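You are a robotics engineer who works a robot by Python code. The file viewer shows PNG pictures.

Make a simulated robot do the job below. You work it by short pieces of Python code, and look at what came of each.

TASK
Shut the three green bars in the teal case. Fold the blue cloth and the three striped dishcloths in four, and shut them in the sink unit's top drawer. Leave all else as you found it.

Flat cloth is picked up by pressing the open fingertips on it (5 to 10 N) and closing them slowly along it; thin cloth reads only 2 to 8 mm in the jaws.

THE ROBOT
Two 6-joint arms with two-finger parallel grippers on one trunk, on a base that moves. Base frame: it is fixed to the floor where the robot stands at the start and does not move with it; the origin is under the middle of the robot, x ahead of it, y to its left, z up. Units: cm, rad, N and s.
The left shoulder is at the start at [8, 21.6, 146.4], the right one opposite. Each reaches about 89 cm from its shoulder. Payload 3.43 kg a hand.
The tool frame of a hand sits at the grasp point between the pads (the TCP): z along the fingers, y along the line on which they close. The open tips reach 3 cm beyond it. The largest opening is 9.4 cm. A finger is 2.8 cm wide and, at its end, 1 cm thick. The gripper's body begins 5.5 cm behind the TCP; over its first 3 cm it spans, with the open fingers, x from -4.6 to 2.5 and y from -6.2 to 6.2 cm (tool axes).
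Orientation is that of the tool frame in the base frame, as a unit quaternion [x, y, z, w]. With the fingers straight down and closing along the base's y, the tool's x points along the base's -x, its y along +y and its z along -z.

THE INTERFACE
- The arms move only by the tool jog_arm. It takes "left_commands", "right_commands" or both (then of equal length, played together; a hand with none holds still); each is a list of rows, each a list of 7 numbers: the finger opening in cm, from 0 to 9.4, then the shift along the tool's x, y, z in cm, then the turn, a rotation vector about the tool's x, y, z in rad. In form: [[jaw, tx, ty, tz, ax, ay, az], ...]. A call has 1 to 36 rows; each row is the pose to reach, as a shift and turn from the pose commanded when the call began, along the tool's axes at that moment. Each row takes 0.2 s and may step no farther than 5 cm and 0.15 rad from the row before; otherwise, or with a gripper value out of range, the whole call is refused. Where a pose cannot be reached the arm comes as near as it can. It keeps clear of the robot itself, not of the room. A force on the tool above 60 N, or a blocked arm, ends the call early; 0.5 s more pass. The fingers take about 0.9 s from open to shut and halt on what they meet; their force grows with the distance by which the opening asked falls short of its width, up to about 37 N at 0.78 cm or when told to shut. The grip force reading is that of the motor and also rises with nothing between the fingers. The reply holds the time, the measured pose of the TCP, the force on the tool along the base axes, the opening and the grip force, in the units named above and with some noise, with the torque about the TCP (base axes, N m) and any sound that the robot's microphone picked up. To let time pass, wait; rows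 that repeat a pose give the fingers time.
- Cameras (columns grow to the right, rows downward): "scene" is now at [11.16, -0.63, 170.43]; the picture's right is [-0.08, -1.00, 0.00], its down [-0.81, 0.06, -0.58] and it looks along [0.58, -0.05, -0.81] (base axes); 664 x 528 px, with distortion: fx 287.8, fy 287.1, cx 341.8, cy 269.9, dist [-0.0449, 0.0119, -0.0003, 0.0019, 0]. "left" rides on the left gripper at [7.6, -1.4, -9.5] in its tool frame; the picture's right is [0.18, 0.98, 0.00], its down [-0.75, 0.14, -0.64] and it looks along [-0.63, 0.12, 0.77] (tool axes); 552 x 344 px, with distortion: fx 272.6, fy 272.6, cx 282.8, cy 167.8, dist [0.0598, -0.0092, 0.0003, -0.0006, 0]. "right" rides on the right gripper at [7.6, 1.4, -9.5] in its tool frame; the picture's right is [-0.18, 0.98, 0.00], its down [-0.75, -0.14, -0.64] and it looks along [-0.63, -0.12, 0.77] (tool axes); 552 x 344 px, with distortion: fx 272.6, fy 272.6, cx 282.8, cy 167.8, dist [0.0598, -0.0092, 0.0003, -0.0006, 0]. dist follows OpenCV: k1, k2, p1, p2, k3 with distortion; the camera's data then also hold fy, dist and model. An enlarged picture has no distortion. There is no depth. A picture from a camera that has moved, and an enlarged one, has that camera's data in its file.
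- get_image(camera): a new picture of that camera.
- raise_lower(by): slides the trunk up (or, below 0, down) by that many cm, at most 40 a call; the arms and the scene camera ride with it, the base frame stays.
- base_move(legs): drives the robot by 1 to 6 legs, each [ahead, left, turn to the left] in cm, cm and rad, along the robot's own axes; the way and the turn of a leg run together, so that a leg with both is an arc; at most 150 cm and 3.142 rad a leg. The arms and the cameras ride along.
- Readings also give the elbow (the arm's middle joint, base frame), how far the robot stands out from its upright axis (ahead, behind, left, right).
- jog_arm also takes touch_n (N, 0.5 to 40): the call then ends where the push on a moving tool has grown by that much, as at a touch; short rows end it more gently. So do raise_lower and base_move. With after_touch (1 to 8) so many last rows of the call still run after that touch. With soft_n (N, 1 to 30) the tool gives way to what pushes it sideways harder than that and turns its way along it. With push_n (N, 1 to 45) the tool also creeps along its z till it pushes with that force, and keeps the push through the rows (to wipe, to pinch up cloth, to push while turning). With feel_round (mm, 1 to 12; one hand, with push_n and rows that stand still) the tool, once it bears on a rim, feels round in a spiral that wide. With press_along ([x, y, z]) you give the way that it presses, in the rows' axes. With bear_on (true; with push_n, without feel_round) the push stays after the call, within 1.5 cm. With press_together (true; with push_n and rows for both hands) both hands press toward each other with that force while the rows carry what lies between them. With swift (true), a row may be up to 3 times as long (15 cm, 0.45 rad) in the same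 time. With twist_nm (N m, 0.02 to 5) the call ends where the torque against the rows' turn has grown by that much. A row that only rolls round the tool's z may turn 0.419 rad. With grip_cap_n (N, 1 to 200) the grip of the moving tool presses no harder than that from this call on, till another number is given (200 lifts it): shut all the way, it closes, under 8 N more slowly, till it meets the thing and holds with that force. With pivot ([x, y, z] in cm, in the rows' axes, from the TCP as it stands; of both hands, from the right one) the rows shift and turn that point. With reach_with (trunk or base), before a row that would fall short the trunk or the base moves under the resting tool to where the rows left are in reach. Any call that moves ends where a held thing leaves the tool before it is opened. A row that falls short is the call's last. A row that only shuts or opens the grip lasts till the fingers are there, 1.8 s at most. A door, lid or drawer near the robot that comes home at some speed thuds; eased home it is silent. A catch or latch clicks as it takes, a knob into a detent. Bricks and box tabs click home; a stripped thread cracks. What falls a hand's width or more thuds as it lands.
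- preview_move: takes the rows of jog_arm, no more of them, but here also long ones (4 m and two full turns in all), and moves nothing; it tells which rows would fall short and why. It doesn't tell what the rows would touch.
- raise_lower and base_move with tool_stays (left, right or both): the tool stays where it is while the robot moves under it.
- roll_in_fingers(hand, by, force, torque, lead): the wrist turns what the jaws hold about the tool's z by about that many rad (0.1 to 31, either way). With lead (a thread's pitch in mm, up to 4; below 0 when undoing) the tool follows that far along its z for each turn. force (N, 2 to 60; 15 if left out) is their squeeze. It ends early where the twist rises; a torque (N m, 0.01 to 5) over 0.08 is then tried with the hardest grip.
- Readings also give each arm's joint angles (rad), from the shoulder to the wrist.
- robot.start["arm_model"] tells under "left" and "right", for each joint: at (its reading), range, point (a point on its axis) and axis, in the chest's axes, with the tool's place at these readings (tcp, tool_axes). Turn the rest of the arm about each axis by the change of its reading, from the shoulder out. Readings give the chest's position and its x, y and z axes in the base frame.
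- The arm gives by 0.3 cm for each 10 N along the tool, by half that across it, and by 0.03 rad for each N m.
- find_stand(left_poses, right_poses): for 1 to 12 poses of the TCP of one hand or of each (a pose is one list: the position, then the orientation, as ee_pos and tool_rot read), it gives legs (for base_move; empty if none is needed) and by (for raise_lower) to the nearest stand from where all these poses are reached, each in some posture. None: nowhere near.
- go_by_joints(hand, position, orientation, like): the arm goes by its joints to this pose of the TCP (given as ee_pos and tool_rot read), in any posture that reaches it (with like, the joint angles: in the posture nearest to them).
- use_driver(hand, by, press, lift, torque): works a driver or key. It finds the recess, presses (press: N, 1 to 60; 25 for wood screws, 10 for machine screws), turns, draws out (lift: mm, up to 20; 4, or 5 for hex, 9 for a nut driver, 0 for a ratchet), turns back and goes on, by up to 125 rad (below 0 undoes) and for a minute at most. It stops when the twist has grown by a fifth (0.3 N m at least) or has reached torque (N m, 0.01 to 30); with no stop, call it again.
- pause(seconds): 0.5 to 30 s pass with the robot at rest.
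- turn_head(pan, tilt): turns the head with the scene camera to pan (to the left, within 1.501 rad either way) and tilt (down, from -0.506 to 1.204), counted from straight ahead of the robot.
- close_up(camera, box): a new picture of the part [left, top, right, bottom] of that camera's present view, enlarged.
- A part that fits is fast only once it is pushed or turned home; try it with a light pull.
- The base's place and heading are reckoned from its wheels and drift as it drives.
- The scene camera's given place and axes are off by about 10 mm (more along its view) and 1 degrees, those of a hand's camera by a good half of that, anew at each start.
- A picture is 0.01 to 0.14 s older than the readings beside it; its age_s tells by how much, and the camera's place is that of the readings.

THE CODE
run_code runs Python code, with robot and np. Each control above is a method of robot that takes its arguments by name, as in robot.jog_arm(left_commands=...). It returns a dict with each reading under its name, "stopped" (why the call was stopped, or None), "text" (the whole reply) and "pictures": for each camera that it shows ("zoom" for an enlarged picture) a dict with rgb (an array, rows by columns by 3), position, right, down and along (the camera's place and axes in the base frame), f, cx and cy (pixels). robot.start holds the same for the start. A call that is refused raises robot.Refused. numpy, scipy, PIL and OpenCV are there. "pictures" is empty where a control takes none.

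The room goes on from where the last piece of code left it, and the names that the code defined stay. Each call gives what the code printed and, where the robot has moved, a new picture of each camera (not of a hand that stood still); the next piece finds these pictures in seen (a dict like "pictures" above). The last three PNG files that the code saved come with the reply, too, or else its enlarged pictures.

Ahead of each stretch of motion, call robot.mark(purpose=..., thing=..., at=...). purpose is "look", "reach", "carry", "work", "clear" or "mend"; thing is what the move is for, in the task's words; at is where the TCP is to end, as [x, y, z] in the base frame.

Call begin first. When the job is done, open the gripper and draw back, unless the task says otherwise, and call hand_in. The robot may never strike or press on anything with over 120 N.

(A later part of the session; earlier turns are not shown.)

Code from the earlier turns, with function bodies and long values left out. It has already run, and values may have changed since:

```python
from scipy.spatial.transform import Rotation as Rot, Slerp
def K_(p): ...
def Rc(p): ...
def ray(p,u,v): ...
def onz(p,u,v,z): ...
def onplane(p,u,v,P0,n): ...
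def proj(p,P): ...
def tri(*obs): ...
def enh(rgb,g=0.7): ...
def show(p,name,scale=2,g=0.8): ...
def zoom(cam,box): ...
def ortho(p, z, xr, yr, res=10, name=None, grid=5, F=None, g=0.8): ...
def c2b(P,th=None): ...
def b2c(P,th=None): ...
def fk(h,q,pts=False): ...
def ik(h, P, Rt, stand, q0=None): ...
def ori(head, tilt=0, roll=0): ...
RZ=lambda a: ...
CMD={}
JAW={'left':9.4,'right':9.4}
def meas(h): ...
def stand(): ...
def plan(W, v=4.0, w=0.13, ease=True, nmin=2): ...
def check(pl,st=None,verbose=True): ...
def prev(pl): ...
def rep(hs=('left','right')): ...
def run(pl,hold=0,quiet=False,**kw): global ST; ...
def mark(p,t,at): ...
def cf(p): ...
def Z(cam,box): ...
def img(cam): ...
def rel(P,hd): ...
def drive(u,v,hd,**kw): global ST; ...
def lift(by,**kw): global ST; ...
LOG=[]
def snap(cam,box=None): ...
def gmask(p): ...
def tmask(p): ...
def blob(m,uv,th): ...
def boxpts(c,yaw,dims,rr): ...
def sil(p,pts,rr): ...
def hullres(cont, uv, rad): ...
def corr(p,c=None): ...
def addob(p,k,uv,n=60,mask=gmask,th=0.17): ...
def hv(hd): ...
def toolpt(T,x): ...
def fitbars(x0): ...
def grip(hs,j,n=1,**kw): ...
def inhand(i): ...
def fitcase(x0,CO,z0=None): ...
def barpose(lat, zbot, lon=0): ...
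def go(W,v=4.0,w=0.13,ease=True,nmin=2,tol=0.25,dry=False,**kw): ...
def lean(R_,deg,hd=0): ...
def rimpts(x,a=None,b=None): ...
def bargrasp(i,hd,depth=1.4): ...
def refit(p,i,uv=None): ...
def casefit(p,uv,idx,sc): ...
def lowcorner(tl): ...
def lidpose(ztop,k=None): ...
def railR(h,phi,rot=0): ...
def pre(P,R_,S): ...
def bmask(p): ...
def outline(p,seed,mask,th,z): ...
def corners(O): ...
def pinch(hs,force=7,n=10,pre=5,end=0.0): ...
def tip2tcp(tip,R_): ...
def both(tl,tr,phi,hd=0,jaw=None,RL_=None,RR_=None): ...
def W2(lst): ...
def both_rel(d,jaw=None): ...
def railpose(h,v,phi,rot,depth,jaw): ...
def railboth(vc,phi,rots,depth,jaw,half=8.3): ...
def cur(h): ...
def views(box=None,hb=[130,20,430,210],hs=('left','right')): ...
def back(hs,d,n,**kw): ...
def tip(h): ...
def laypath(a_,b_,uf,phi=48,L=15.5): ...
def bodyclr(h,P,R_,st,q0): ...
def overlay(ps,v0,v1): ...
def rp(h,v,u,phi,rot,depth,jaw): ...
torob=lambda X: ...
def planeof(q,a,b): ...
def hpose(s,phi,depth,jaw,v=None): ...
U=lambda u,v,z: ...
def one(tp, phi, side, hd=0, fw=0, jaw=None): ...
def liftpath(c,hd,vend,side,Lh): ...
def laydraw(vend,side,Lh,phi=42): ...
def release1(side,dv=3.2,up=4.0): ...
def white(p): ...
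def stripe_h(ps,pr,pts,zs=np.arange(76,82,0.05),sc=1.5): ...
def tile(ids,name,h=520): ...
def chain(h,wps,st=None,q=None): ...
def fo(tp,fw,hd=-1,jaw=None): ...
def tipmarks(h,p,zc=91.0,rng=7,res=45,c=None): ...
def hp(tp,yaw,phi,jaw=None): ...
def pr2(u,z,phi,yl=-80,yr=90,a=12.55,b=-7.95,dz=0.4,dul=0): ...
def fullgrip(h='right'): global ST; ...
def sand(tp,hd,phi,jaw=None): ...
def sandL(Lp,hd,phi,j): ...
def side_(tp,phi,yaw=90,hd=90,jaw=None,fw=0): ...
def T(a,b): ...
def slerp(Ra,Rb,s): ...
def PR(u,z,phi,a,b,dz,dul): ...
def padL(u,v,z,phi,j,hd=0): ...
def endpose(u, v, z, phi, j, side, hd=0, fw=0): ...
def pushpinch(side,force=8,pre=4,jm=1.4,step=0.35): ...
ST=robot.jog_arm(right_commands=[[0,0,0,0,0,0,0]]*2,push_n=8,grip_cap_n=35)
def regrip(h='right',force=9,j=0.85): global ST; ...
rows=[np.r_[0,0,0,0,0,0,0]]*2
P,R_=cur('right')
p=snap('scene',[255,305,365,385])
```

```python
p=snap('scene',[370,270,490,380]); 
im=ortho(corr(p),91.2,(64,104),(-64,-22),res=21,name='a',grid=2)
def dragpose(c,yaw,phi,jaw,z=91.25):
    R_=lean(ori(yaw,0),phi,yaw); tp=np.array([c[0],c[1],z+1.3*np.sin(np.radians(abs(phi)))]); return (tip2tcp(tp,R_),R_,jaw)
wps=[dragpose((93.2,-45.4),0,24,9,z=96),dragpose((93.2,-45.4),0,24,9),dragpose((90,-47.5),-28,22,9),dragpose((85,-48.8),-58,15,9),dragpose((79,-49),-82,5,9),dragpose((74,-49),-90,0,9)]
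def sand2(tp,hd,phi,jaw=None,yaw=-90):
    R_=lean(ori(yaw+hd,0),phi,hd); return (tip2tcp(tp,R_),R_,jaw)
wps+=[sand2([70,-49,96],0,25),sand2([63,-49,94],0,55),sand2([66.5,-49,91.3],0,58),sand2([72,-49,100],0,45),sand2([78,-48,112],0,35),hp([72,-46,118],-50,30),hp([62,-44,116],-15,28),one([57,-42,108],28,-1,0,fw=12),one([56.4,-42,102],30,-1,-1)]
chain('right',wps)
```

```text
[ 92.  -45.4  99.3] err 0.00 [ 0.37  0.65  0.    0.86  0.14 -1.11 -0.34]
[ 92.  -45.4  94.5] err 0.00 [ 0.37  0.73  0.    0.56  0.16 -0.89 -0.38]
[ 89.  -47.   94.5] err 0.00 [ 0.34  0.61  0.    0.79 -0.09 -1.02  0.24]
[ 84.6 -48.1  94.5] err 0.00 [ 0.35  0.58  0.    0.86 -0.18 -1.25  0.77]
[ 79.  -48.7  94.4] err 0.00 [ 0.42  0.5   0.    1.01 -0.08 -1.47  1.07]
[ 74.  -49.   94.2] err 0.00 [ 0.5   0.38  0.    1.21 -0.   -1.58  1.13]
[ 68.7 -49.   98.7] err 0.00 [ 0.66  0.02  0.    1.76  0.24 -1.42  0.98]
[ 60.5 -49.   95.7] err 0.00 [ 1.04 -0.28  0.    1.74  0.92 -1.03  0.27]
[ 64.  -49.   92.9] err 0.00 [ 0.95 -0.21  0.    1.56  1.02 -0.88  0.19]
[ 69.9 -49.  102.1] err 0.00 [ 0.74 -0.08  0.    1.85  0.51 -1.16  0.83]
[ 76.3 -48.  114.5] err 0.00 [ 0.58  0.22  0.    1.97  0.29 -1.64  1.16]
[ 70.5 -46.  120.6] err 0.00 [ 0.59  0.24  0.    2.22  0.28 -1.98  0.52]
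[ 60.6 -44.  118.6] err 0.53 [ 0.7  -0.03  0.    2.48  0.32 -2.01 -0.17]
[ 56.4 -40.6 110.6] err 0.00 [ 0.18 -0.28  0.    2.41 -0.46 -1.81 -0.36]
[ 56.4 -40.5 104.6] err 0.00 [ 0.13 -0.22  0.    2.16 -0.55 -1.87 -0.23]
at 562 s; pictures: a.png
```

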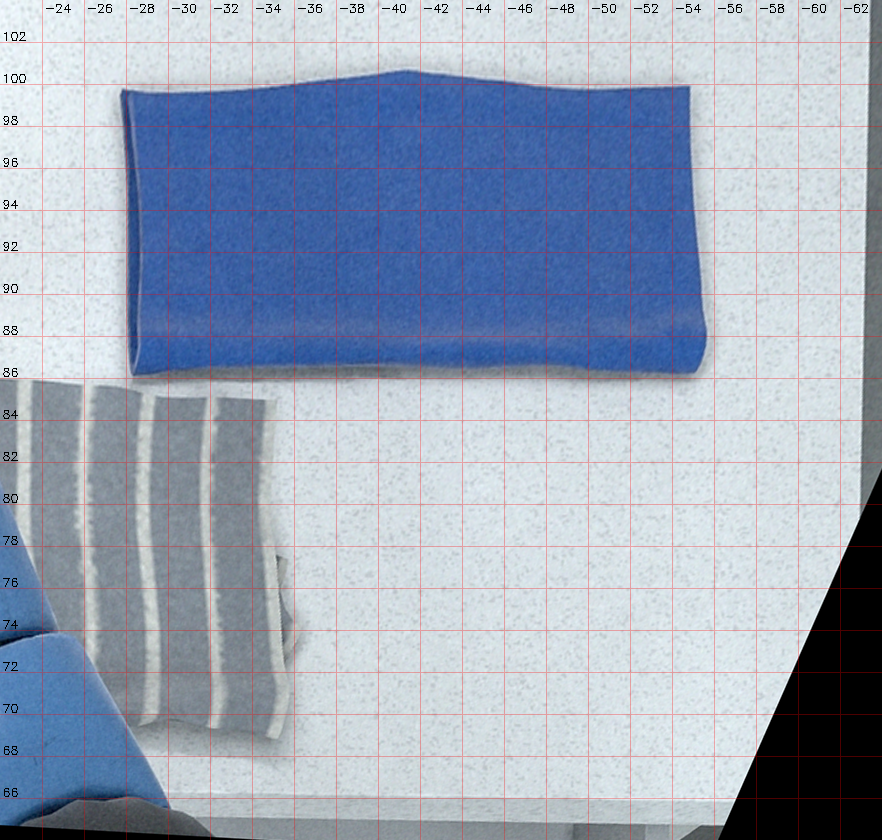

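```python
mark('reach','blue cloth',[92,-45.2,94.5])
go({'right':[dragpose((81,-14),0,6,7,z=99),dragpose((88,-32),0,17,9,z=100),dragpose((92.8,-43.8),0,23,9,z=96),dragpose((93.2,-45.2),0,24,9,z=91.6)]},v=3.5)
p=snap('right'); show(p,'right0',1.5)
def slide(wps,force=8,v=1.0,w=0.07,pre=4):
    P,R_=cur('right'); pl=plan({'right':wps},v,w,True,2); d=pl['right']
    d['rows']=np.vstack([[np.r_[JAW['right'],np.zeros(6)]]*pre,d['rows']]) if pre else d['rows']
    print(len(d['rows']))
    return run(pl,push_n=force,press_along=[float(x) for x in np.array([0,0,-1.])@R_])
z0=91.6
mark('work','blue cloth',[87,-46.7,94.5])
slide([dragpose((90.8,-46.1),-22,22,9,z=z0),dragpose((87.4,-46.8),-45,18,9,z=z0)])
print(tip('right'))
p=snap('right'); show(p,'right',1.5)
p=snap('scene',[350,250,510,390]); show(p,'a',1.5)
```

```text
right P [ 92.15  -45.196  94.87 ] z [ 0.408  0.003 -0.913] F [-2.764  2.444  6.8  ] open 8.97 grip 0.1 q [ 0.365  0.724  0.     0.574  0.159 -0.902 -0.379]
stand [ 20.675  -7.445   0.062 150.4  ] stopped: None t 565.7 []
18
right P [ 87.009 -46.144  94.8  ] z [ 0.22  -0.214 -0.952] F [-0.426 -0.138  7.3  ] open 8.95 grip 0.0 q [ 0.309  0.59   0.     0.843 -0.168 -1.166  0.576]
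stand [ 20.657  -7.432   0.062 150.39 ] stopped: None t 569.7 []
[ 87.668 -46.785  91.945]
at 570 s; pictures: scene, right, right0.png, right.png, a.png
```

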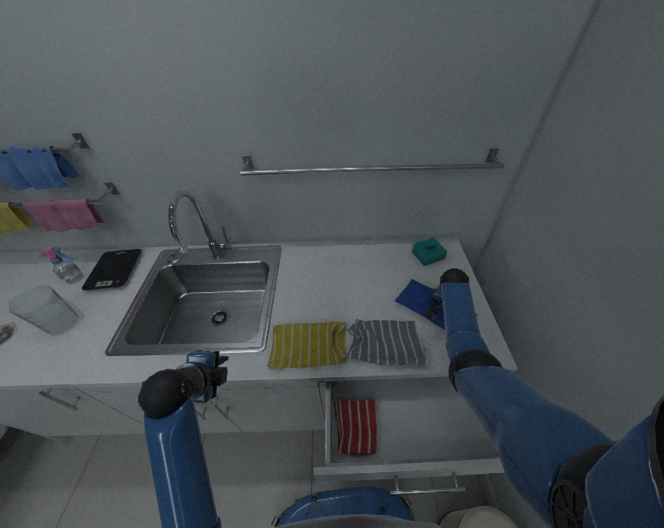

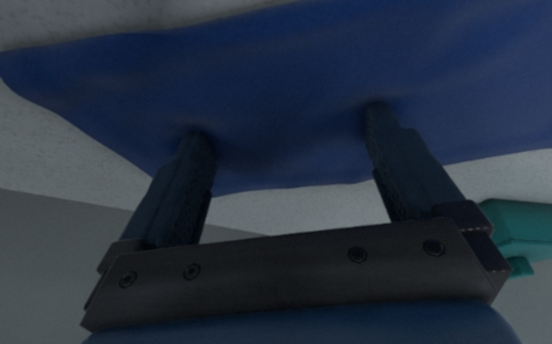

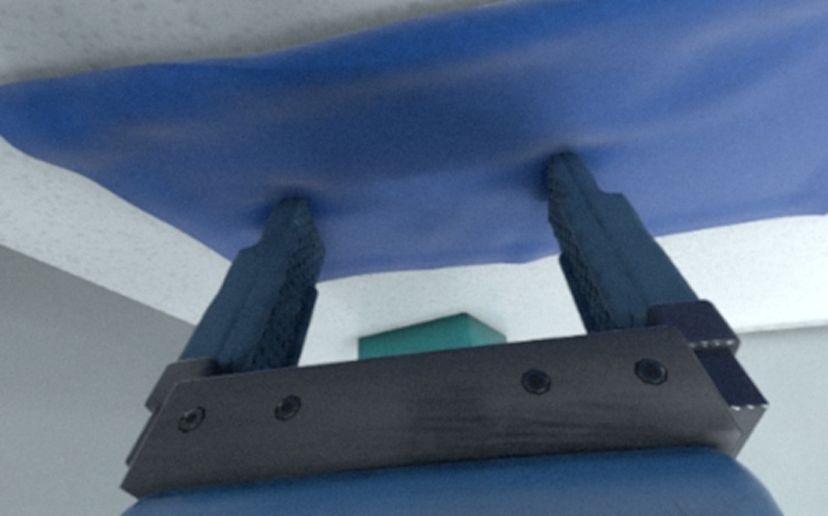

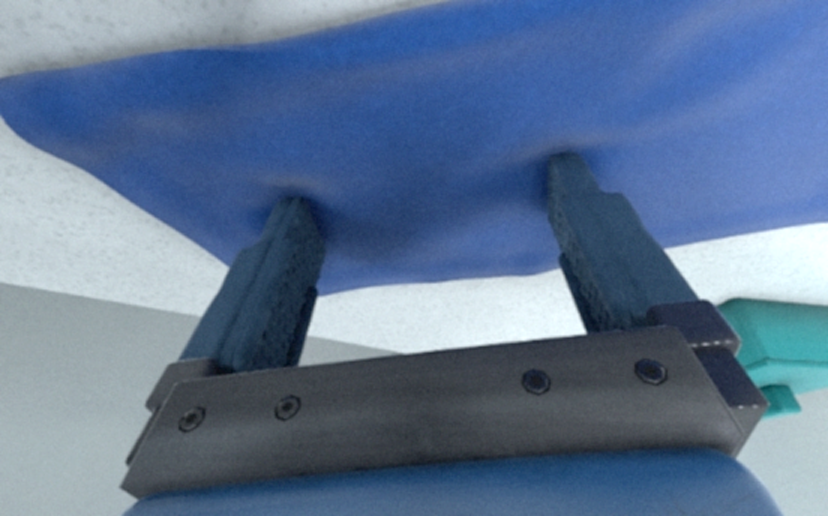

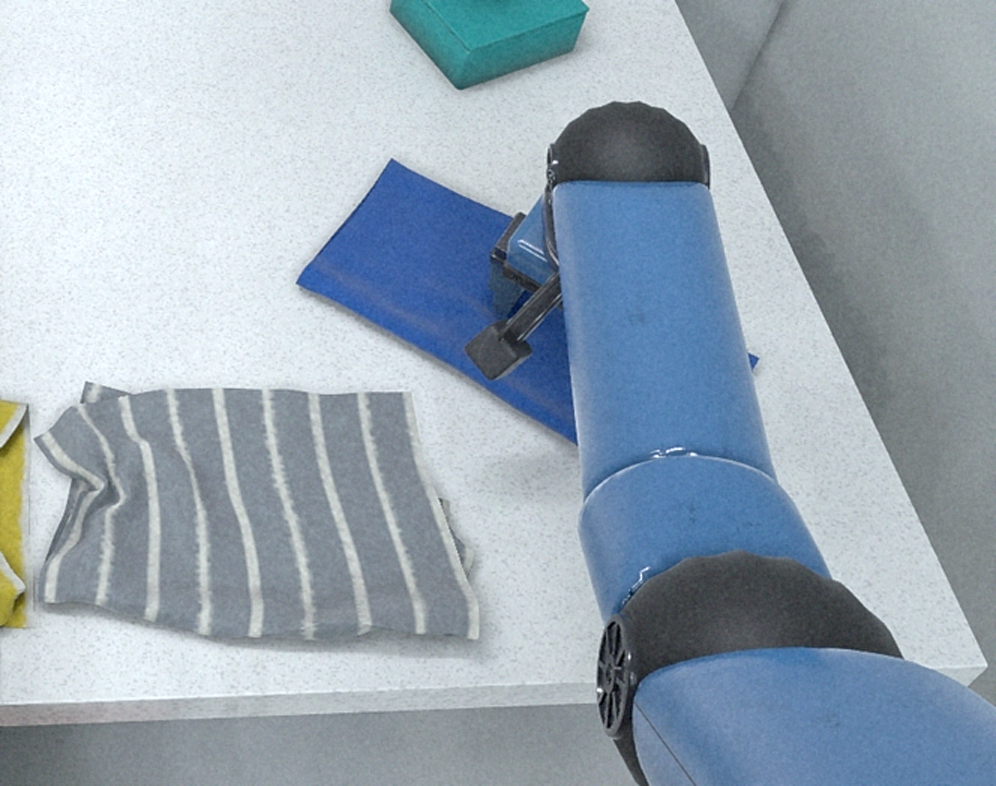

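```python
z0=91.54
mark('work','blue cloth',[73.6,-47,94.5])
slide([dragpose((83.6,-47),-66,12,9,z=z0),dragpose((78.8,-47),-84,5,9,z=z0),dragpose((73.7,-47),-91,0,9,z=z0)],pre=1,v=1.2,w=0.08)
print(tip('right'))
p=snap('right'); show(p,'right',1.5)
p=snap('scene',[380,280,520,420]); show(p,'a',1.5)
im=ortho(corr(LOG[-2]),91.3,(58,90),(-60,-36),res=25,name='b',grid=2)
```

```text
17
right P [ 73.78  -46.932  94.62 ] z [ 0.004 -0.005 -1.   ] F [0.554 0.32  9.1  ] open 8.95 grip 0.1 q [ 0.459  0.34   0.     1.272 -0.003 -1.607  1.192]
stand [ 20.643  -7.389   0.062 150.39 ] stopped: None t 573.5 []
[ 73.791 -46.946  91.62 ]
at 573 s; pictures: scene, right, right.png, a.png, b.png
```

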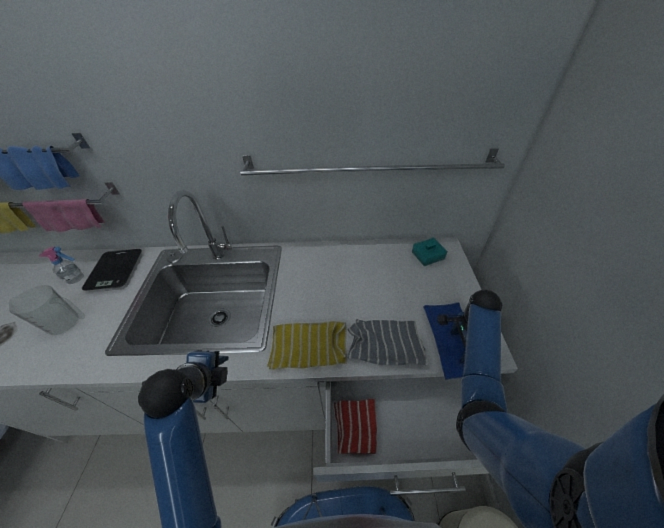

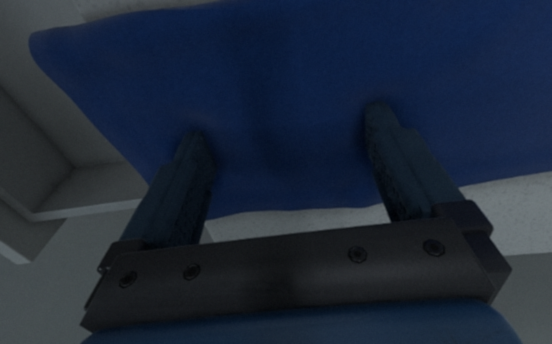

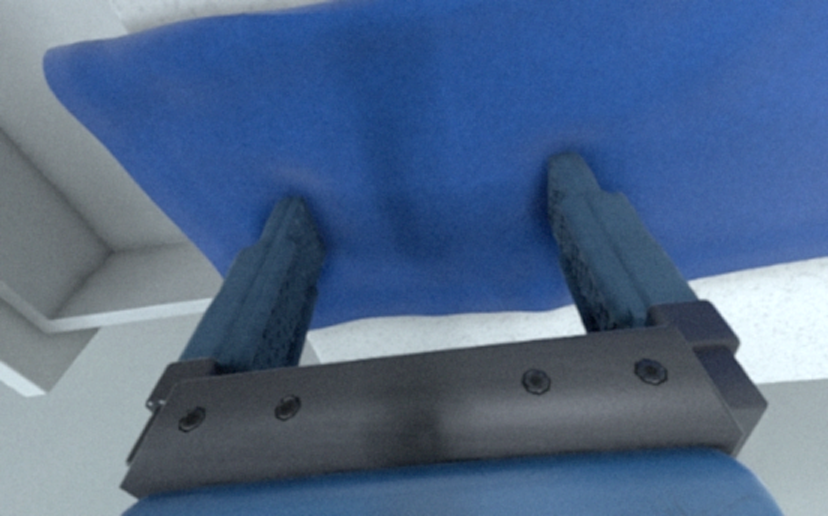

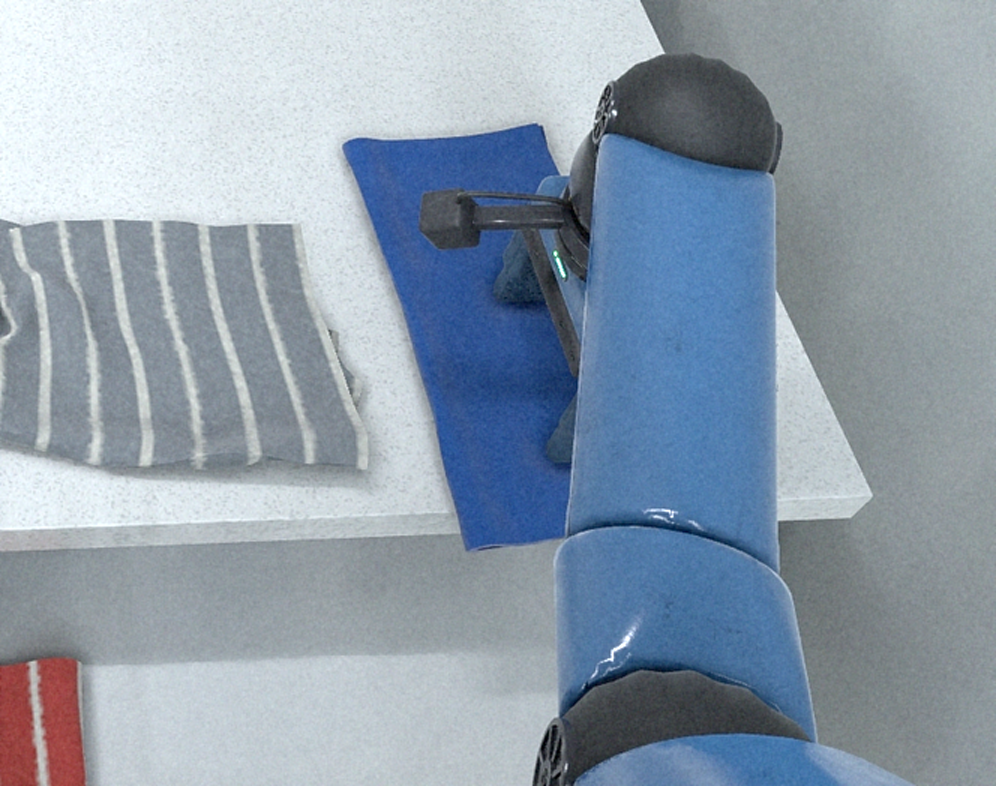

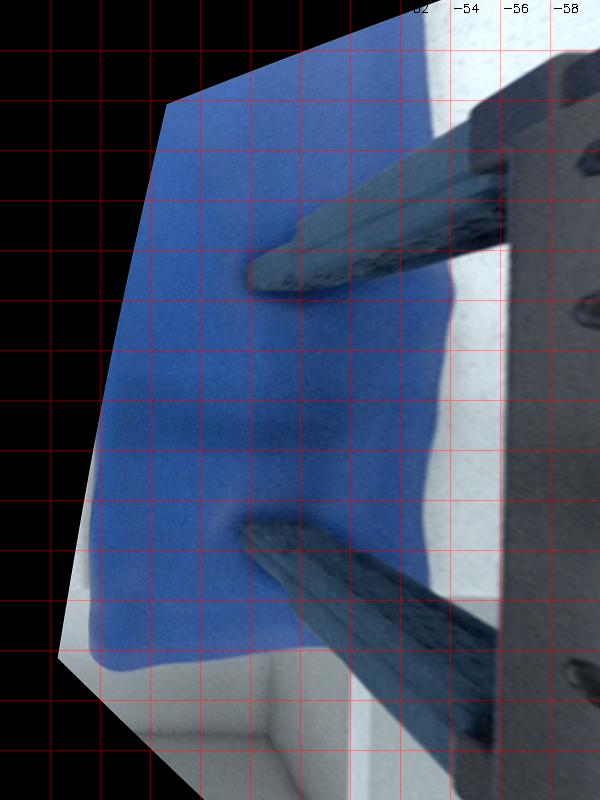

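```python
p=corr(LOG[-2])
print('edge',[np.round(onz(p,x/1.5,y/1.5,90.82),2) for x,y in [(125,28),(108,3),(310,335),(320,360)]])
print('cloth end',[np.round(onz(p,x/1.5,y/1.5,91.4),2) for x,y in [(45,65),(100,140),(160,210),(220,275)]])
s=corr(LOG[-1])
print('scene edge',[np.round(onz(s,x/1.5,y/1.5,90.82),2) for x,y in [(0,531),(450,512),(785,498),(870,496)]], 'under',np.round(onplane(s,450/1.5,536/1.5,[66.2,0,0],[1,0,0]),2))
```

```text
edge [array([ 66.15, -39.48,  90.82]), array([ 66.11, -38.84,  90.82]), array([ 66.11, -54.12,  90.82]), array([ 65.86, -56.32,  90.82])]
cloth end [array([ 63.65, -39.92,  91.4 ]), array([ 63.54, -42.26,  91.4 ]), array([ 63.75, -45.16,  91.4 ]), array([ 64.21, -48.73,  91.4 ])]
scene edge [array([ 66.64, -14.47,  90.82]), array([ 66.31, -39.3 ,  90.82]), array([ 66.05, -58.  ,  90.82]), array([ 65.89, -62.74,  90.82])] under [ 66.2  -40.07  87.71]
at 573 s; pictures: none, as the robot has not moved
```

```python
slide([dragpose((72.9,-46.95),-91,0,9,z=91.62)],pre=0,v=0.6)
mark('reach','blue cloth',[63.4,-46.5,93])
S=lambda u,z,phi,j,v=-46.5: sand2([u,v,z],-1,phi,j)
lst=[S(72.3,94.2,4,8.5,-46.9),S(69.5,96.3,17,7.5,-46.7),S(65,96.2,35,7),S(61.6,93,53,6.3),S(62.6,91.45,58,6),S(65.8,91.4,58,6)]
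go({'right':lst},v=2.2,w=0.12,dry=True)
go({'right':lst},v=2.2,w=0.12)
p=snap('right'); show(p,'right',1.8)
p=snap('scene',[380,280,520,420]); show(p,'a',1.5)
```

```text
2
right P [ 72.886 -46.958  94.63 ] z [ 0.003  0.003 -1.   ] F [-0.503  0.683  8.7  ] open 8.95 grip 0.0 q [ 0.469  0.316  0.     1.309  0.003 -1.623  1.18 ]
stand [ 20.642  -7.399   0.062 150.39 ] stopped: None t 574.2 []
right n 13 err 0.00 row 0 wrist min -1.66 max -0.82 elbow 1.34..1.94 q end [ 0.9   -0.275  0.     1.622  1.012 -0.821  0.225]
right rows 13 ik err 0.00 max dq 0.23 q end [ 0.9   -0.275  0.     1.622  1.012 -0.821  0.225] elbow [ 25.723 -23.748 114.522] arm low over counter 115.7 cam low 98.0
right hand would fall short: row 8, 9, 10, 11, 12, 13 (row 8: the arm would meet the robot's body; short by 1.8 cm and 0.105 rad; the last pose is in reach with the trunk moved by -30.0 cm; with reach_with the robot looks for a place from which the rows are in reach)
Traceback (most recent call last):
  File "code215", line 6, in <module>
    go({'right':lst},v=2.2,w=0.12)
    ~~^^^^^^^^^^^^^^^^^^^^^^^^^^^^
  File "code23", line 13, in go
    if 'every row is in reach' not in t: raise RuntimeError(t)
                                         ^^^^^^^^^^^^^^^^^^^^^
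RuntimeError: right hand would fall short: row 8, 9, 10, 11, 12, 13 (row 8: the arm would meet the robot's body; short by 1.8 cm and 0.105 rad; the last pose is in reach with the trunk moved by -30.0 cm; with reach_with the robot looks for a place from which the rows are in reach)
at 574 s; pictures: scene, right
```

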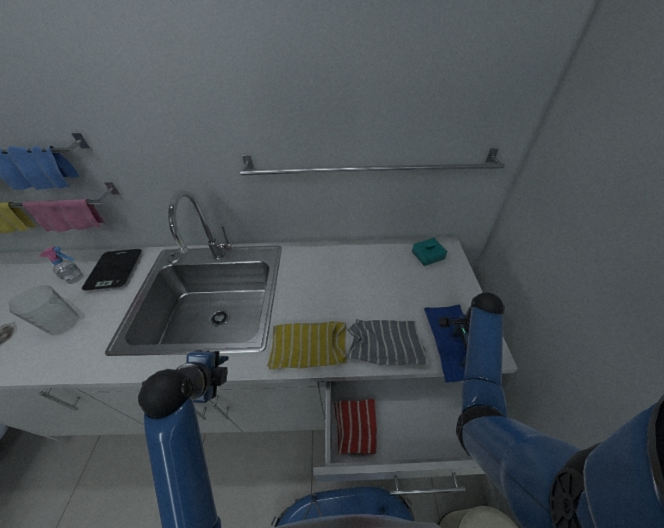

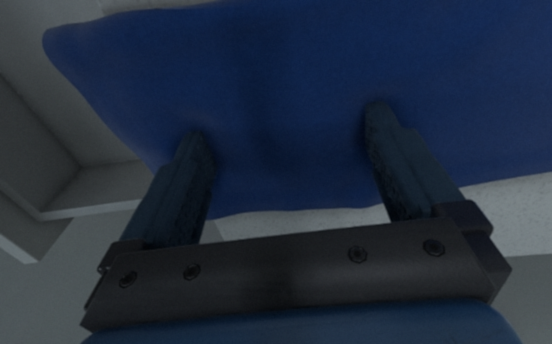

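```python
def pv(lst,h='right',v=3,w=0.14):
    pl=plan({h:lst},v,w,True,2); t=robot.preview_move(**{h+'_commands':pl[h]['rows'].tolist()})['text']; return t[:170]
for phi,hd in [(45,-1),(48,-1),(48,-12),(52,-12),(55,-20),(42,-1)]:
    S=lambda u,z,ph,j,v=-46.5,f=1: sand2([u,v-(u-65.8)*np.tan(np.radians(-hd))*f,z],hd*f,ph,j)
    lst=[S(72.3,94.2,4,8.5,-46.9,0),S(69.5,96.3,15,7.5,-46.7,0.3),S(65.5,96,32,7,f=0.7),S(63.2,93,phi-2,6.5),S(64,91.5,phi,6.5),S(65.8,91.4,phi,6.5)]
    print(phi,hd,pv(lst))
```

```text
45 -1 right hand would fall short: row 7, 8, 9 (row 7: the arm would meet the robot's body; short by 3.1 cm and 0.122 rad; the last pose is in reach with the trunk moved by -15
48 -1 right hand would fall short: row 7, 8, 9, 10 (row 7: the arm would meet the robot's body; short by 1.4 cm and 0.07 rad; the last pose is in reach with the trunk moved by 
48 -12 right hand would fall short: row 8, 9, 10, 11 (row 8: the arm would meet the robot's body; short by 2.5 cm and 0.14 rad; the last pose is in reach with the trunk moved by
52 -12 right hand would fall short: row 7, 8, 9, 10, 11 (row 7: the arm would meet the robot's body; short by 0.8 cm and 0.052 rad; the last pose is in reach with the trunk move
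55 -20 right hand would fall short: row 8, 9, 10, 11, 12 (row 8: the arm would meet the robot's body; short by 1.6 cm and 0.14 rad; no clear posture reaches the last pose from h
42 -1 right hand would fall short: row 7, 8, 9 (row 7: the arm would meet the robot's body; short by 2.7 cm and 0.07 rad; another posture of the arm reaches the last pose; with
at 574 s; pictures: scene
```

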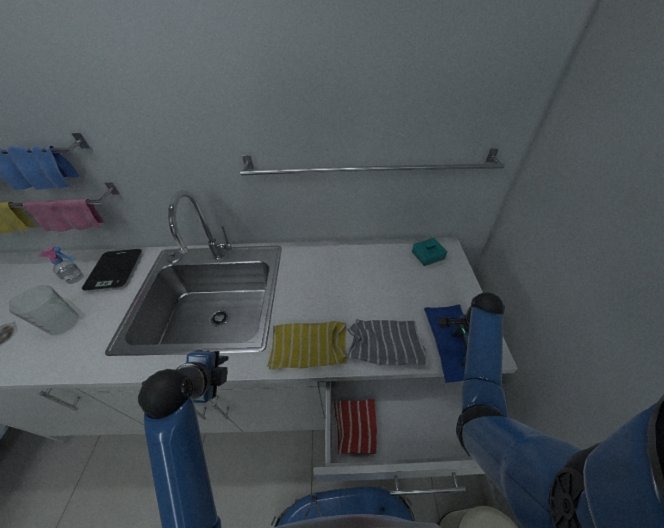

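```python
def okpose(wp,h='right'):
    P0,R0=cur(h); row=np.r_[5,(wp[0]-P0)@R0,Rot.from_matrix(R0.T@wp[1]).as_rotvec()]
    return 'every row is in reach' in robot.preview_move(**{h+'_commands':[row.tolist()]})['text']
st=stand(); q0=np.array(ST['right_joint angles'])
for v in (-52,-46.5,-40,-33,-26,-18):
    lo,hi=55,82
    for _ in range(5):
        m=(lo+hi)/2
        if okpose(sand2([m,v,92],-1,55)): hi=m
        else: lo=m
    wp=sand2([hi,v,92],-1,55); q=q0
    for _ in range(3): q,e,pp=ik('right',wp[0],wp[1],st,q)
    print(v,round(hi,1),np.round(q,2),'elbow',np.round(pp[3],1),'body',np.round(RZ(-st[2])@(pp[3]-[st[0],st[1],0]),1))
```

```text
-52 62.6 [ 1.11 -0.21  0.    1.62  0.95 -1.04  0.19] elbow [ 28.  -25.  114.2] body [  6.2 -18.  114.2]
-46.5 67.7 [ 0.83 -0.24  0.    1.65  0.87 -0.81  0.4 ] elbow [ 26.2 -24.9 114.3] body [  4.5 -17.8 114.3]
-40 70.2 [ 0.55 -0.29  0.    1.69  0.71 -0.61  0.68] elbow [ 23.9 -25.2 114.6] body [  2.2 -18.  114.6]
-33 65.1 [ 0.32 -0.48  0.    1.81  0.49 -0.43  0.98] elbow [ 16.9 -25.  116.6] body [ -4.8 -17.3 116.6]
-26 55.8 [-0.33 -0.71  0.    1.91 -0.91 -0.43  2.68] elbow [ 10.6 -36.5 120.6] body [-11.8 -28.4 120.6]
-18 57.5 [-0.85 -0.55  0.    1.85 -1.   -0.89  3.  ] elbow [ 20.2 -41.  117.6] body [ -2.5 -33.5 117.6]
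at 574 s; pictures: scene
```

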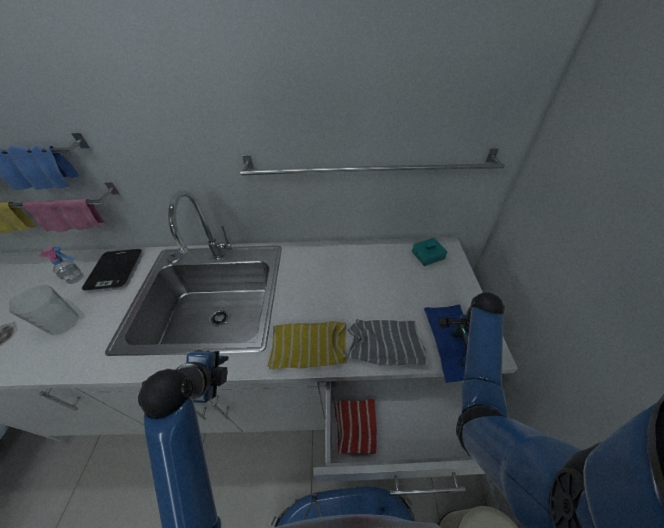

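```python
def S(u,z,phi,j,v=-53.3,hd=-1): return sand2([u,v,z],hd,phi,j)
lst=[S(72.3,94.2,4,8.5,-53.7),S(69.5,96.3,16,7.5,-53.5),S(65.2,96.1,33,7),S(62.2,93,50,6.3),S(63,91.45,54,6),S(65.7,91.4,55,6)]
print([okpose(w) for w in lst])
assert all(okpose(w) for w in lst)
mark('work','blue cloth',[72.8,-53.8,94.6])
slide([dragpose((72.8,-53.8),-91,0,9,z=91.62)],pre=1,v=1.2)
mark('reach','blue cloth',lst[-1][0])
go({'right':lst},v=2.2,w=0.12)
p=snap('right'); show(p,'right',1.8)
p=snap('scene',[400,280,540,420]); show(p,'a',1.5)
```

```text
[True, True, True, True, True, True]
8
right P [ 72.64  -53.688  94.65 ] z [-0.003  0.    -1.   ] F [-0.649  1.717  6.4  ] open 8.95 grip 0.0 q [ 0.595  0.412  0.     1.162 -0.002 -1.58   1.052]
stand [ 20.631  -7.337   0.062 150.39 ] stopped: None t 576.4 []
right P [ 63.145 -53.336  92.84 ] z [ 0.817 -0.015 -0.577] F [-5.334  2.835  1.8  ] open 5.96 grip 0.0 q [ 1.044 -0.131  0.     1.524  0.942 -0.976  0.218]
stand [ 20.684  -7.456   0.062 150.39 ] stopped: None t 579.3 []
at 579 s; pictures: scene, right, right.png, a.png
```

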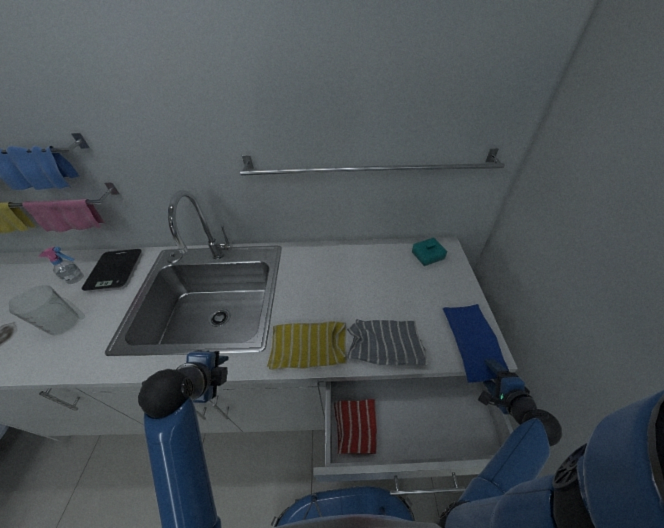

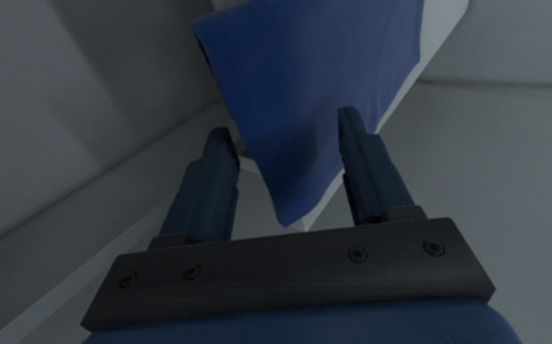

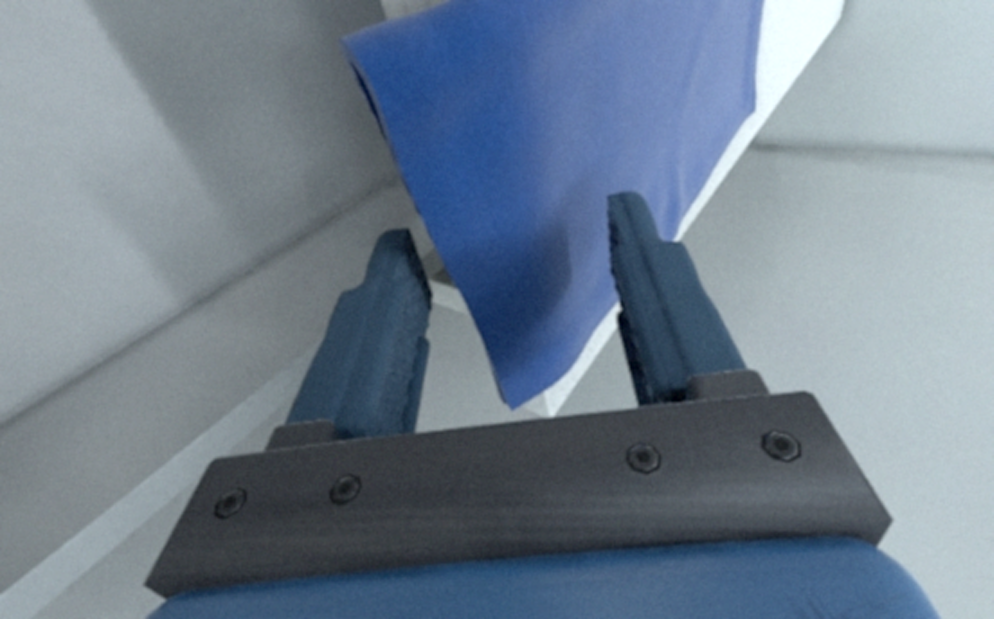

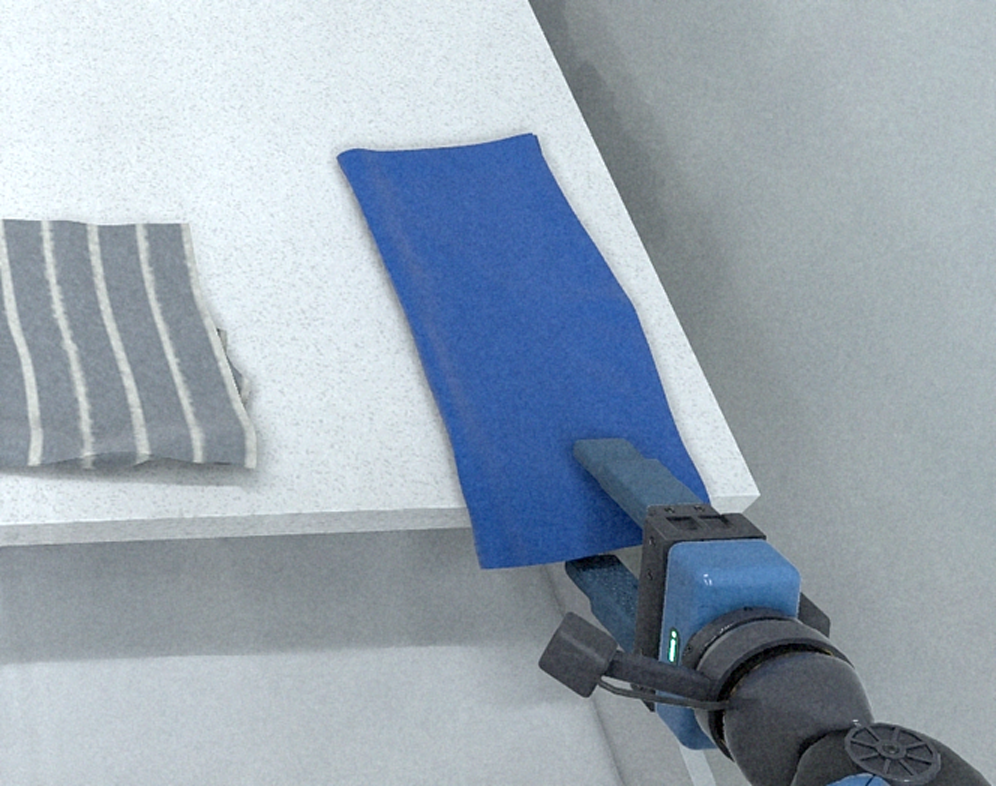

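```python
cr,cs=corr(LOG[-2]),corr(LOG[-1])
print('L',tri((cs,481/1.5,568/1.5),(cr,345/1.8,40/1.8)))
for z in (91.5,91,90.5): print(z,np.round(onz(cr,511/1.8,408/1.8,z),1),np.round(onz(cr,440/1.8,255/1.8,z),1),np.round(onz(cs,600/1.5,555/1.5,z),1))
print('right edge',np.round(onz(cs,706/1.5,495/1.5,91.4),1),'left edge',np.round(onz(cs,468/1.5,505/1.5,91.4),1),'far',np.round(onz(cs,337/1.5,157/1.5,91.4),1),np.round(onz(cs,535/1.5,133/1.5,91.4),1))
print(tip('right'))
```

```text
L (array([ 63.131, -46.476,  89.954]), [0.04, 0.04])
91.5 [ 63.3 -58.6  91.5] [ 62.5 -51.3  91.5] [ 62.9 -52.3  91.5]
91 [ 63.8 -59.5  91. ] [ 62.9 -51.7  91. ] [ 63.  -52.6  91. ]
90.5 [ 64.2 -60.3  90.5] [ 63.3 -52.1  90.5] [ 63.2 -52.9  90.5]
right edge [ 65.8 -59.5  91.4] left edge [ 66.  -46.3  91.4] far [ 89.2 -45.9  91.4] [ 90.4 -59.4  91.4]
[ 65.595 -53.381  91.109]
at 579 s; pictures: none, as the robot has not moved
```

```python
go({'right':[S(65.75,91.35,55,1.4,-52.95)]},nmin=4,ease=False,quiet=True)
grip('right',0.0)
fullgrip('right')
p=snap('right',[170,20,400,220]); show(p,'right',1.8)
p=snap('scene',[440,330,540,420]); show(p,'a',1.5)
```

```text
right P [ 63.367 -52.874  93.11 ] z [ 0.819 -0.015 -0.574] F [-3.821  2.807  2.5  ] open 0.74 grip 18.6 q [ 1.03  -0.141  0.     1.538  0.944 -0.965  0.229]
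stand [ 20.694  -7.458   0.062 150.39 ] stopped: None t 585.7 []
right P [ 63.328 -52.868  93.07 ] z [ 0.821 -0.016 -0.57 ] F [-3.617  3.484  2.3  ] open 0.81 grip 11.2 q [ 1.031 -0.141  0.     1.536  0.949 -0.965  0.223]
stand [ 20.705  -7.449   0.062 150.39 ] stopped: None t 595.9 []
at 596 s; pictures: scene, right, right.png, a.png
```

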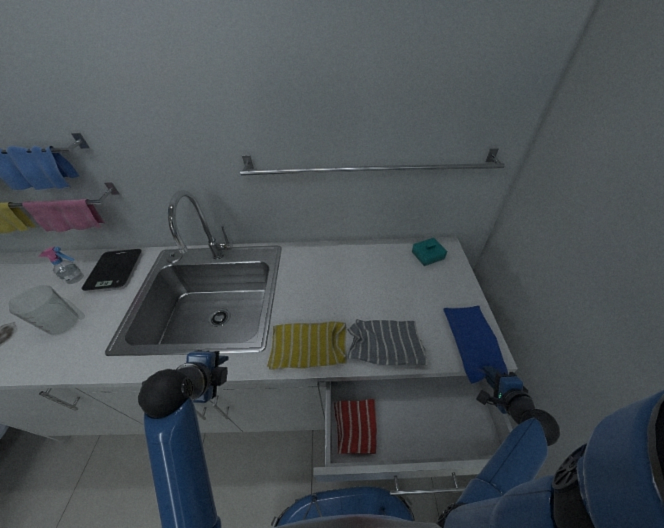

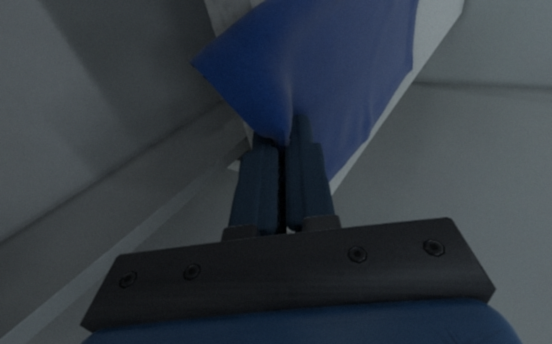

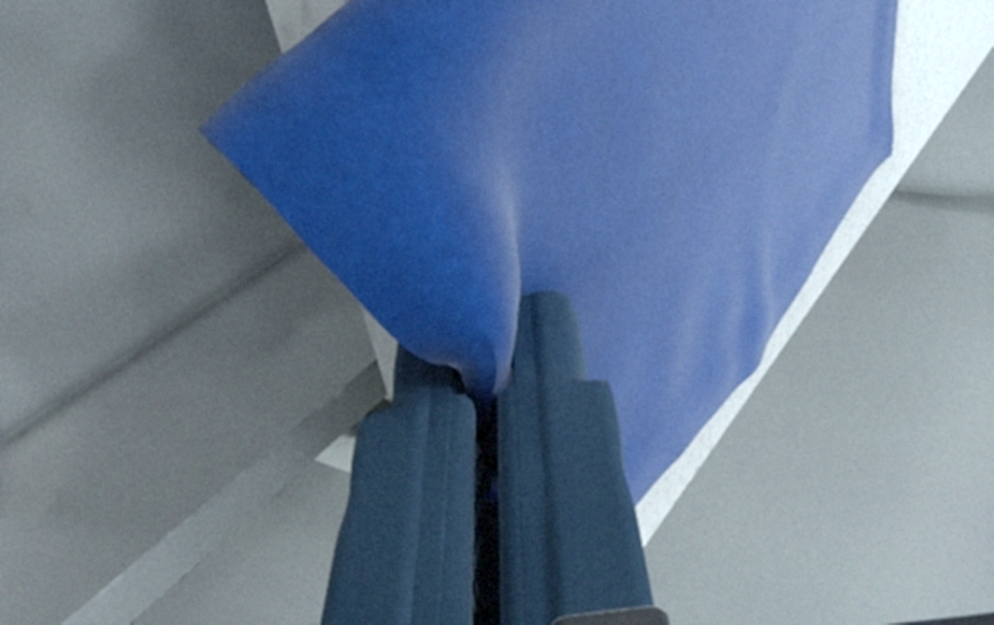

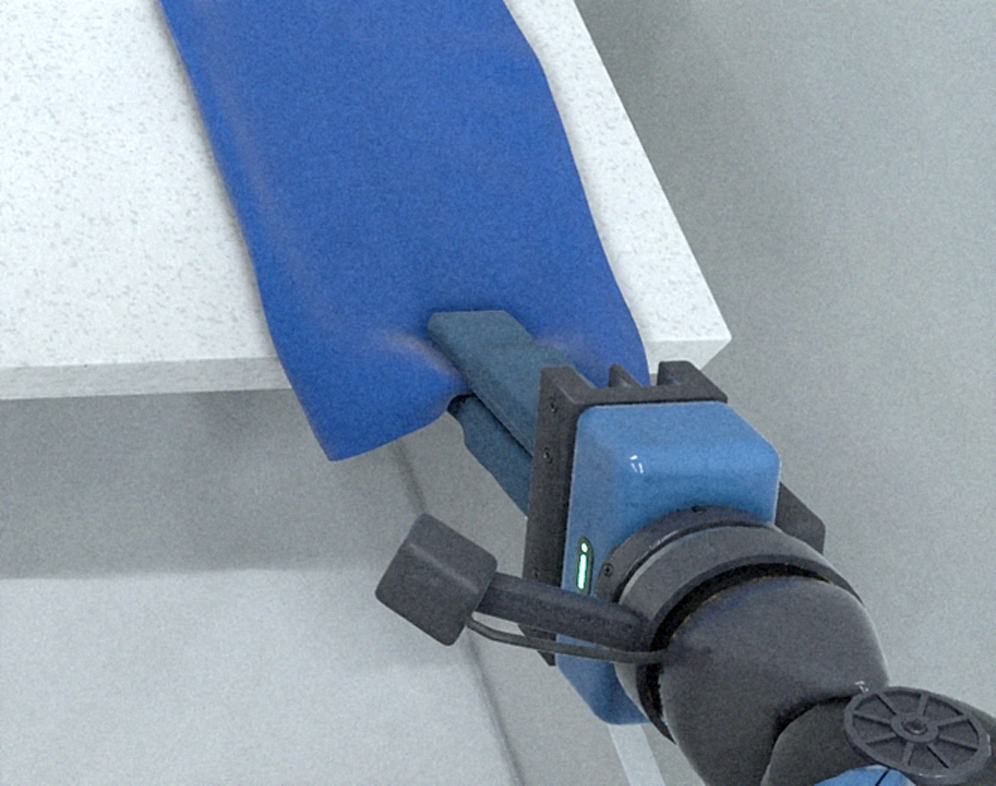

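```python
JAW['right']=0.0
lst=[S(66.6,96,50,None,-52.5),S(68.2,106,42,None,-50.5),S(67.5,116.3,36,None,-47),hp([61.5,-42.5,116.8],-62,32),one([57.3,-41.3,110.5],17,-1,-20,fw=19),one([56.4,-41.3,104],30,-1,-1,fw=0)]
go({'right':lst},v=2.4,w=0.11,dry=True)
mark('carry','blue cloth',lst[-1][0])
go({'right':lst[:2]},v=2.4,w=0.11)
p=snap('right'); show(p,'right',1.6)
p=snap('scene',[400,280,540,420]); show(p,'a',1.5)
```

```text
right n 34 err 0.65 row 22 wrist min -2.01 max -0.97 elbow 1.56..2.57 q end [ 0.102 -0.203  0.     2.214 -0.565 -1.938 -0.25 ]
right rows 34 ik err 0.65 max dq 0.13 q end [ 0.102 -0.203  0.     2.214 -0.565 -1.938 -0.25 ] elbow [ 26.334 -28.334 114.16 ] arm low over counter None cam low 99.1
right hand would fall short: row 21, 22, 23, 24 (row 21: joint 3, 5 at its end (1 is at the shoulder); short by 0.7 cm and 0.105 rad; another posture of the arm reaches the last pose; with reach_with the robot looks for a place from which the rows are in reach)
right P [ 66.31 -50.55 108.23] z [ 0.667 -0.012 -0.745] F [-3.935  2.723  0.3  ] open 0.78 grip 10.4 q [ 0.829 -0.077  0.     2.066  0.476 -1.428  0.894]
stand [ 20.702  -7.469   0.062 150.39 ] stopped: None t 597.9 []
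at 598 s; pictures: scene, right, right.png, a.png
```

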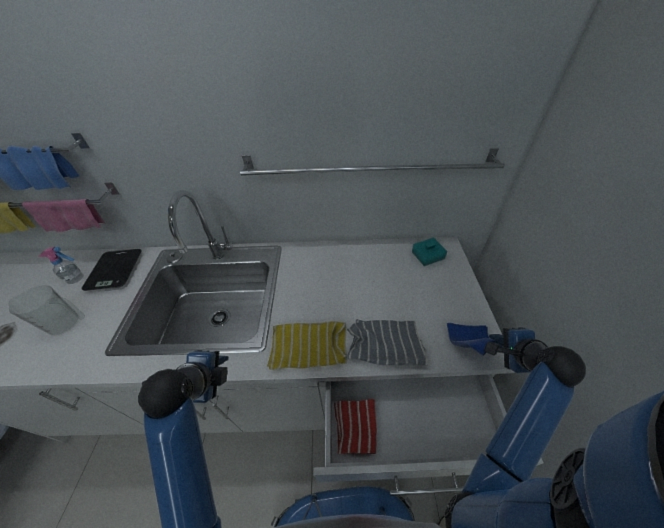

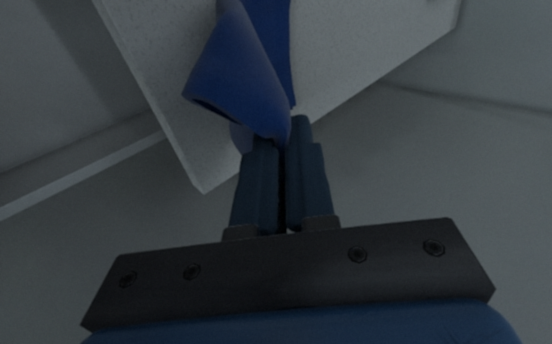

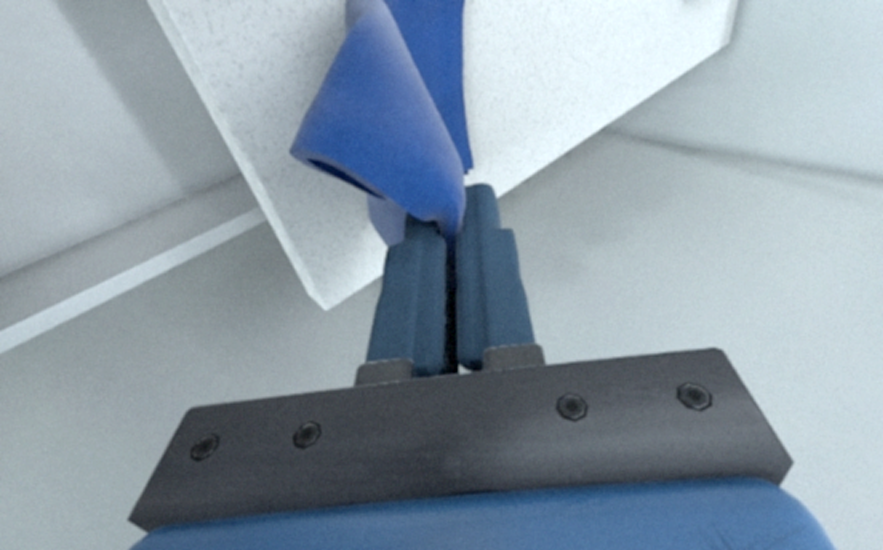

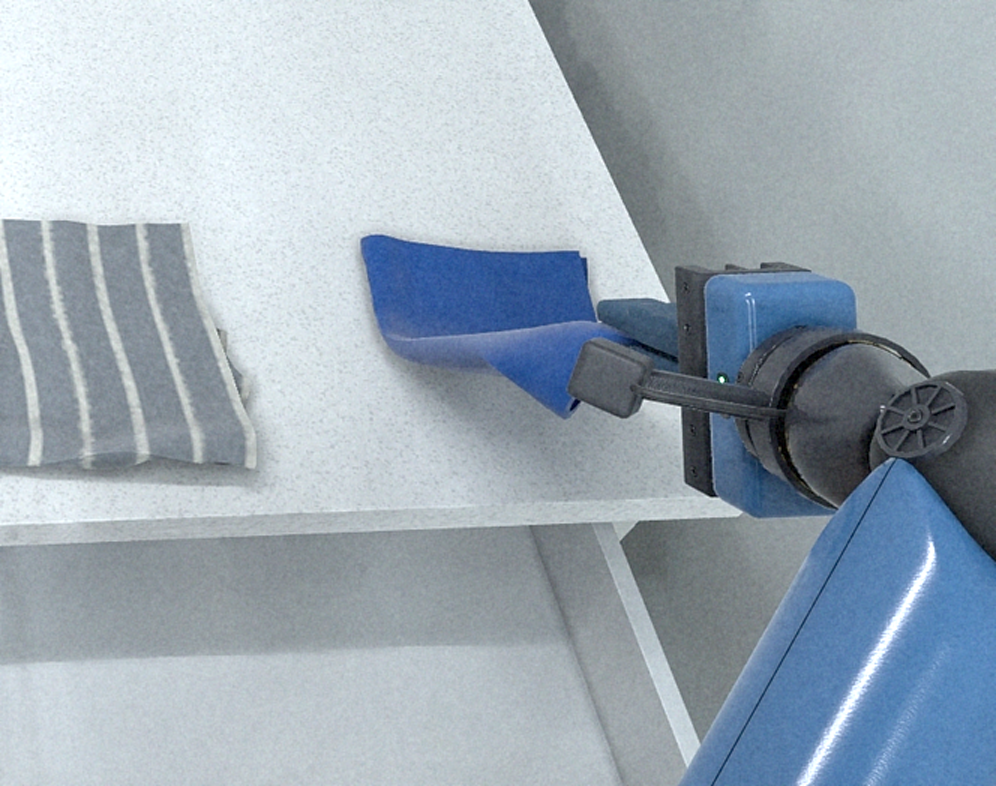

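```python
lst=[one([67.5,-46.5,116.2],40,1,-88),one([61.5,-39.5,116],38,1,-68,fw=8),one([57.5,-35,110.5],32,1,-30,fw=14),one([56.4,-33.5,104],30,1,-1,fw=4)]
go({'right':lst},v=2.4,w=0.11,dry=True)
q=chain('right',lst)
L2=[one([56.4,-31.5,99.5],30,1,-1),one([56.4,-26,94],30,1,-1),one([56.4,-18.5,87.5],30,1,-1),one([56.4,-24,84],30,1,-1),one([56.4,-30.3,78.8],33,1,-1),one([56.4,-34,81],33,1,-1)]
chain('right',L2,q=q); print([okpose(w) for w in L2])
```

```text
right n 23 err 2.91 row 22 wrist min -2.01 max -1.45 elbow 2.09..2.57 q end [ 0.647 -0.199  0.     2.167  0.564 -2.007 -0.284]
right rows 23 ik err 2.91 max dq 0.12 q end [ 0.647 -0.199  0.     2.167  0.564 -2.007 -0.284] elbow [ 27.049 -26.549 114.146] arm low over counter None cam low 114.3
right hand would fall short: row 11, 13, 14, 15, 16, 17, 18, 19, 20, 21, 22, 23 (row 11: joint 3 at its end (1 is at the shoulder); short by 0.6 cm and 0.035 rad; no clear posture reaches the last pose from here; it does with the base 0.0 cm ahead and -10.0 to the left; it does with the tool turned by [-0.157, -0.175, -0.105] rad about the base axes; with reach_with the robot looks for a place from which the rows are in reach)
[ 65.6 -46.6 118.5] err 0.00 [ 0.75  0.01  0.    2.35  0.45 -1.78  1.07]
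[ 59.6 -39.8 118.3] err 0.00 [ 0.73 -0.19  0.    2.56  0.5  -1.84  0.84]
[ 56.1 -36.  113. ] err 0.00 [ 0.77 -0.28  0.    2.46  0.63 -1.94  0.19]
[ 56.2 -35.  106.6] err 2.91 [ 0.65 -0.2   0.    2.17  0.56 -2.01 -0.28]
[ 56.4 -33.  102.1] err 1.24 [ 0.57 -0.17  0.    2.02  0.52 -2.01 -0.29]
[ 56.4 -27.5  96.6] err 0.00 [ 0.4  -0.22  0.    1.91  0.51 -1.83 -0.22]
[ 56.4 -20.   90.1] err 0.00 [ 0.13 -0.24  0.    1.72  0.52 -1.52 -0.09]
[ 56.4 -25.5  86.6] err 0.00 [ 0.33 -0.19  0.    1.57  0.51 -1.53 -0.31]
[ 56.4 -31.9  81.3] err 0.00 [ 0.57 -0.05  0.    1.23  0.5  -1.49 -0.61]
[ 56.4 -35.6  83.5] err 0.00 [ 0.67 -0.02  0.    1.28  0.47 -1.6  -0.66]
[False, True, True, True, True, True]
at 598 s; pictures: scene
```

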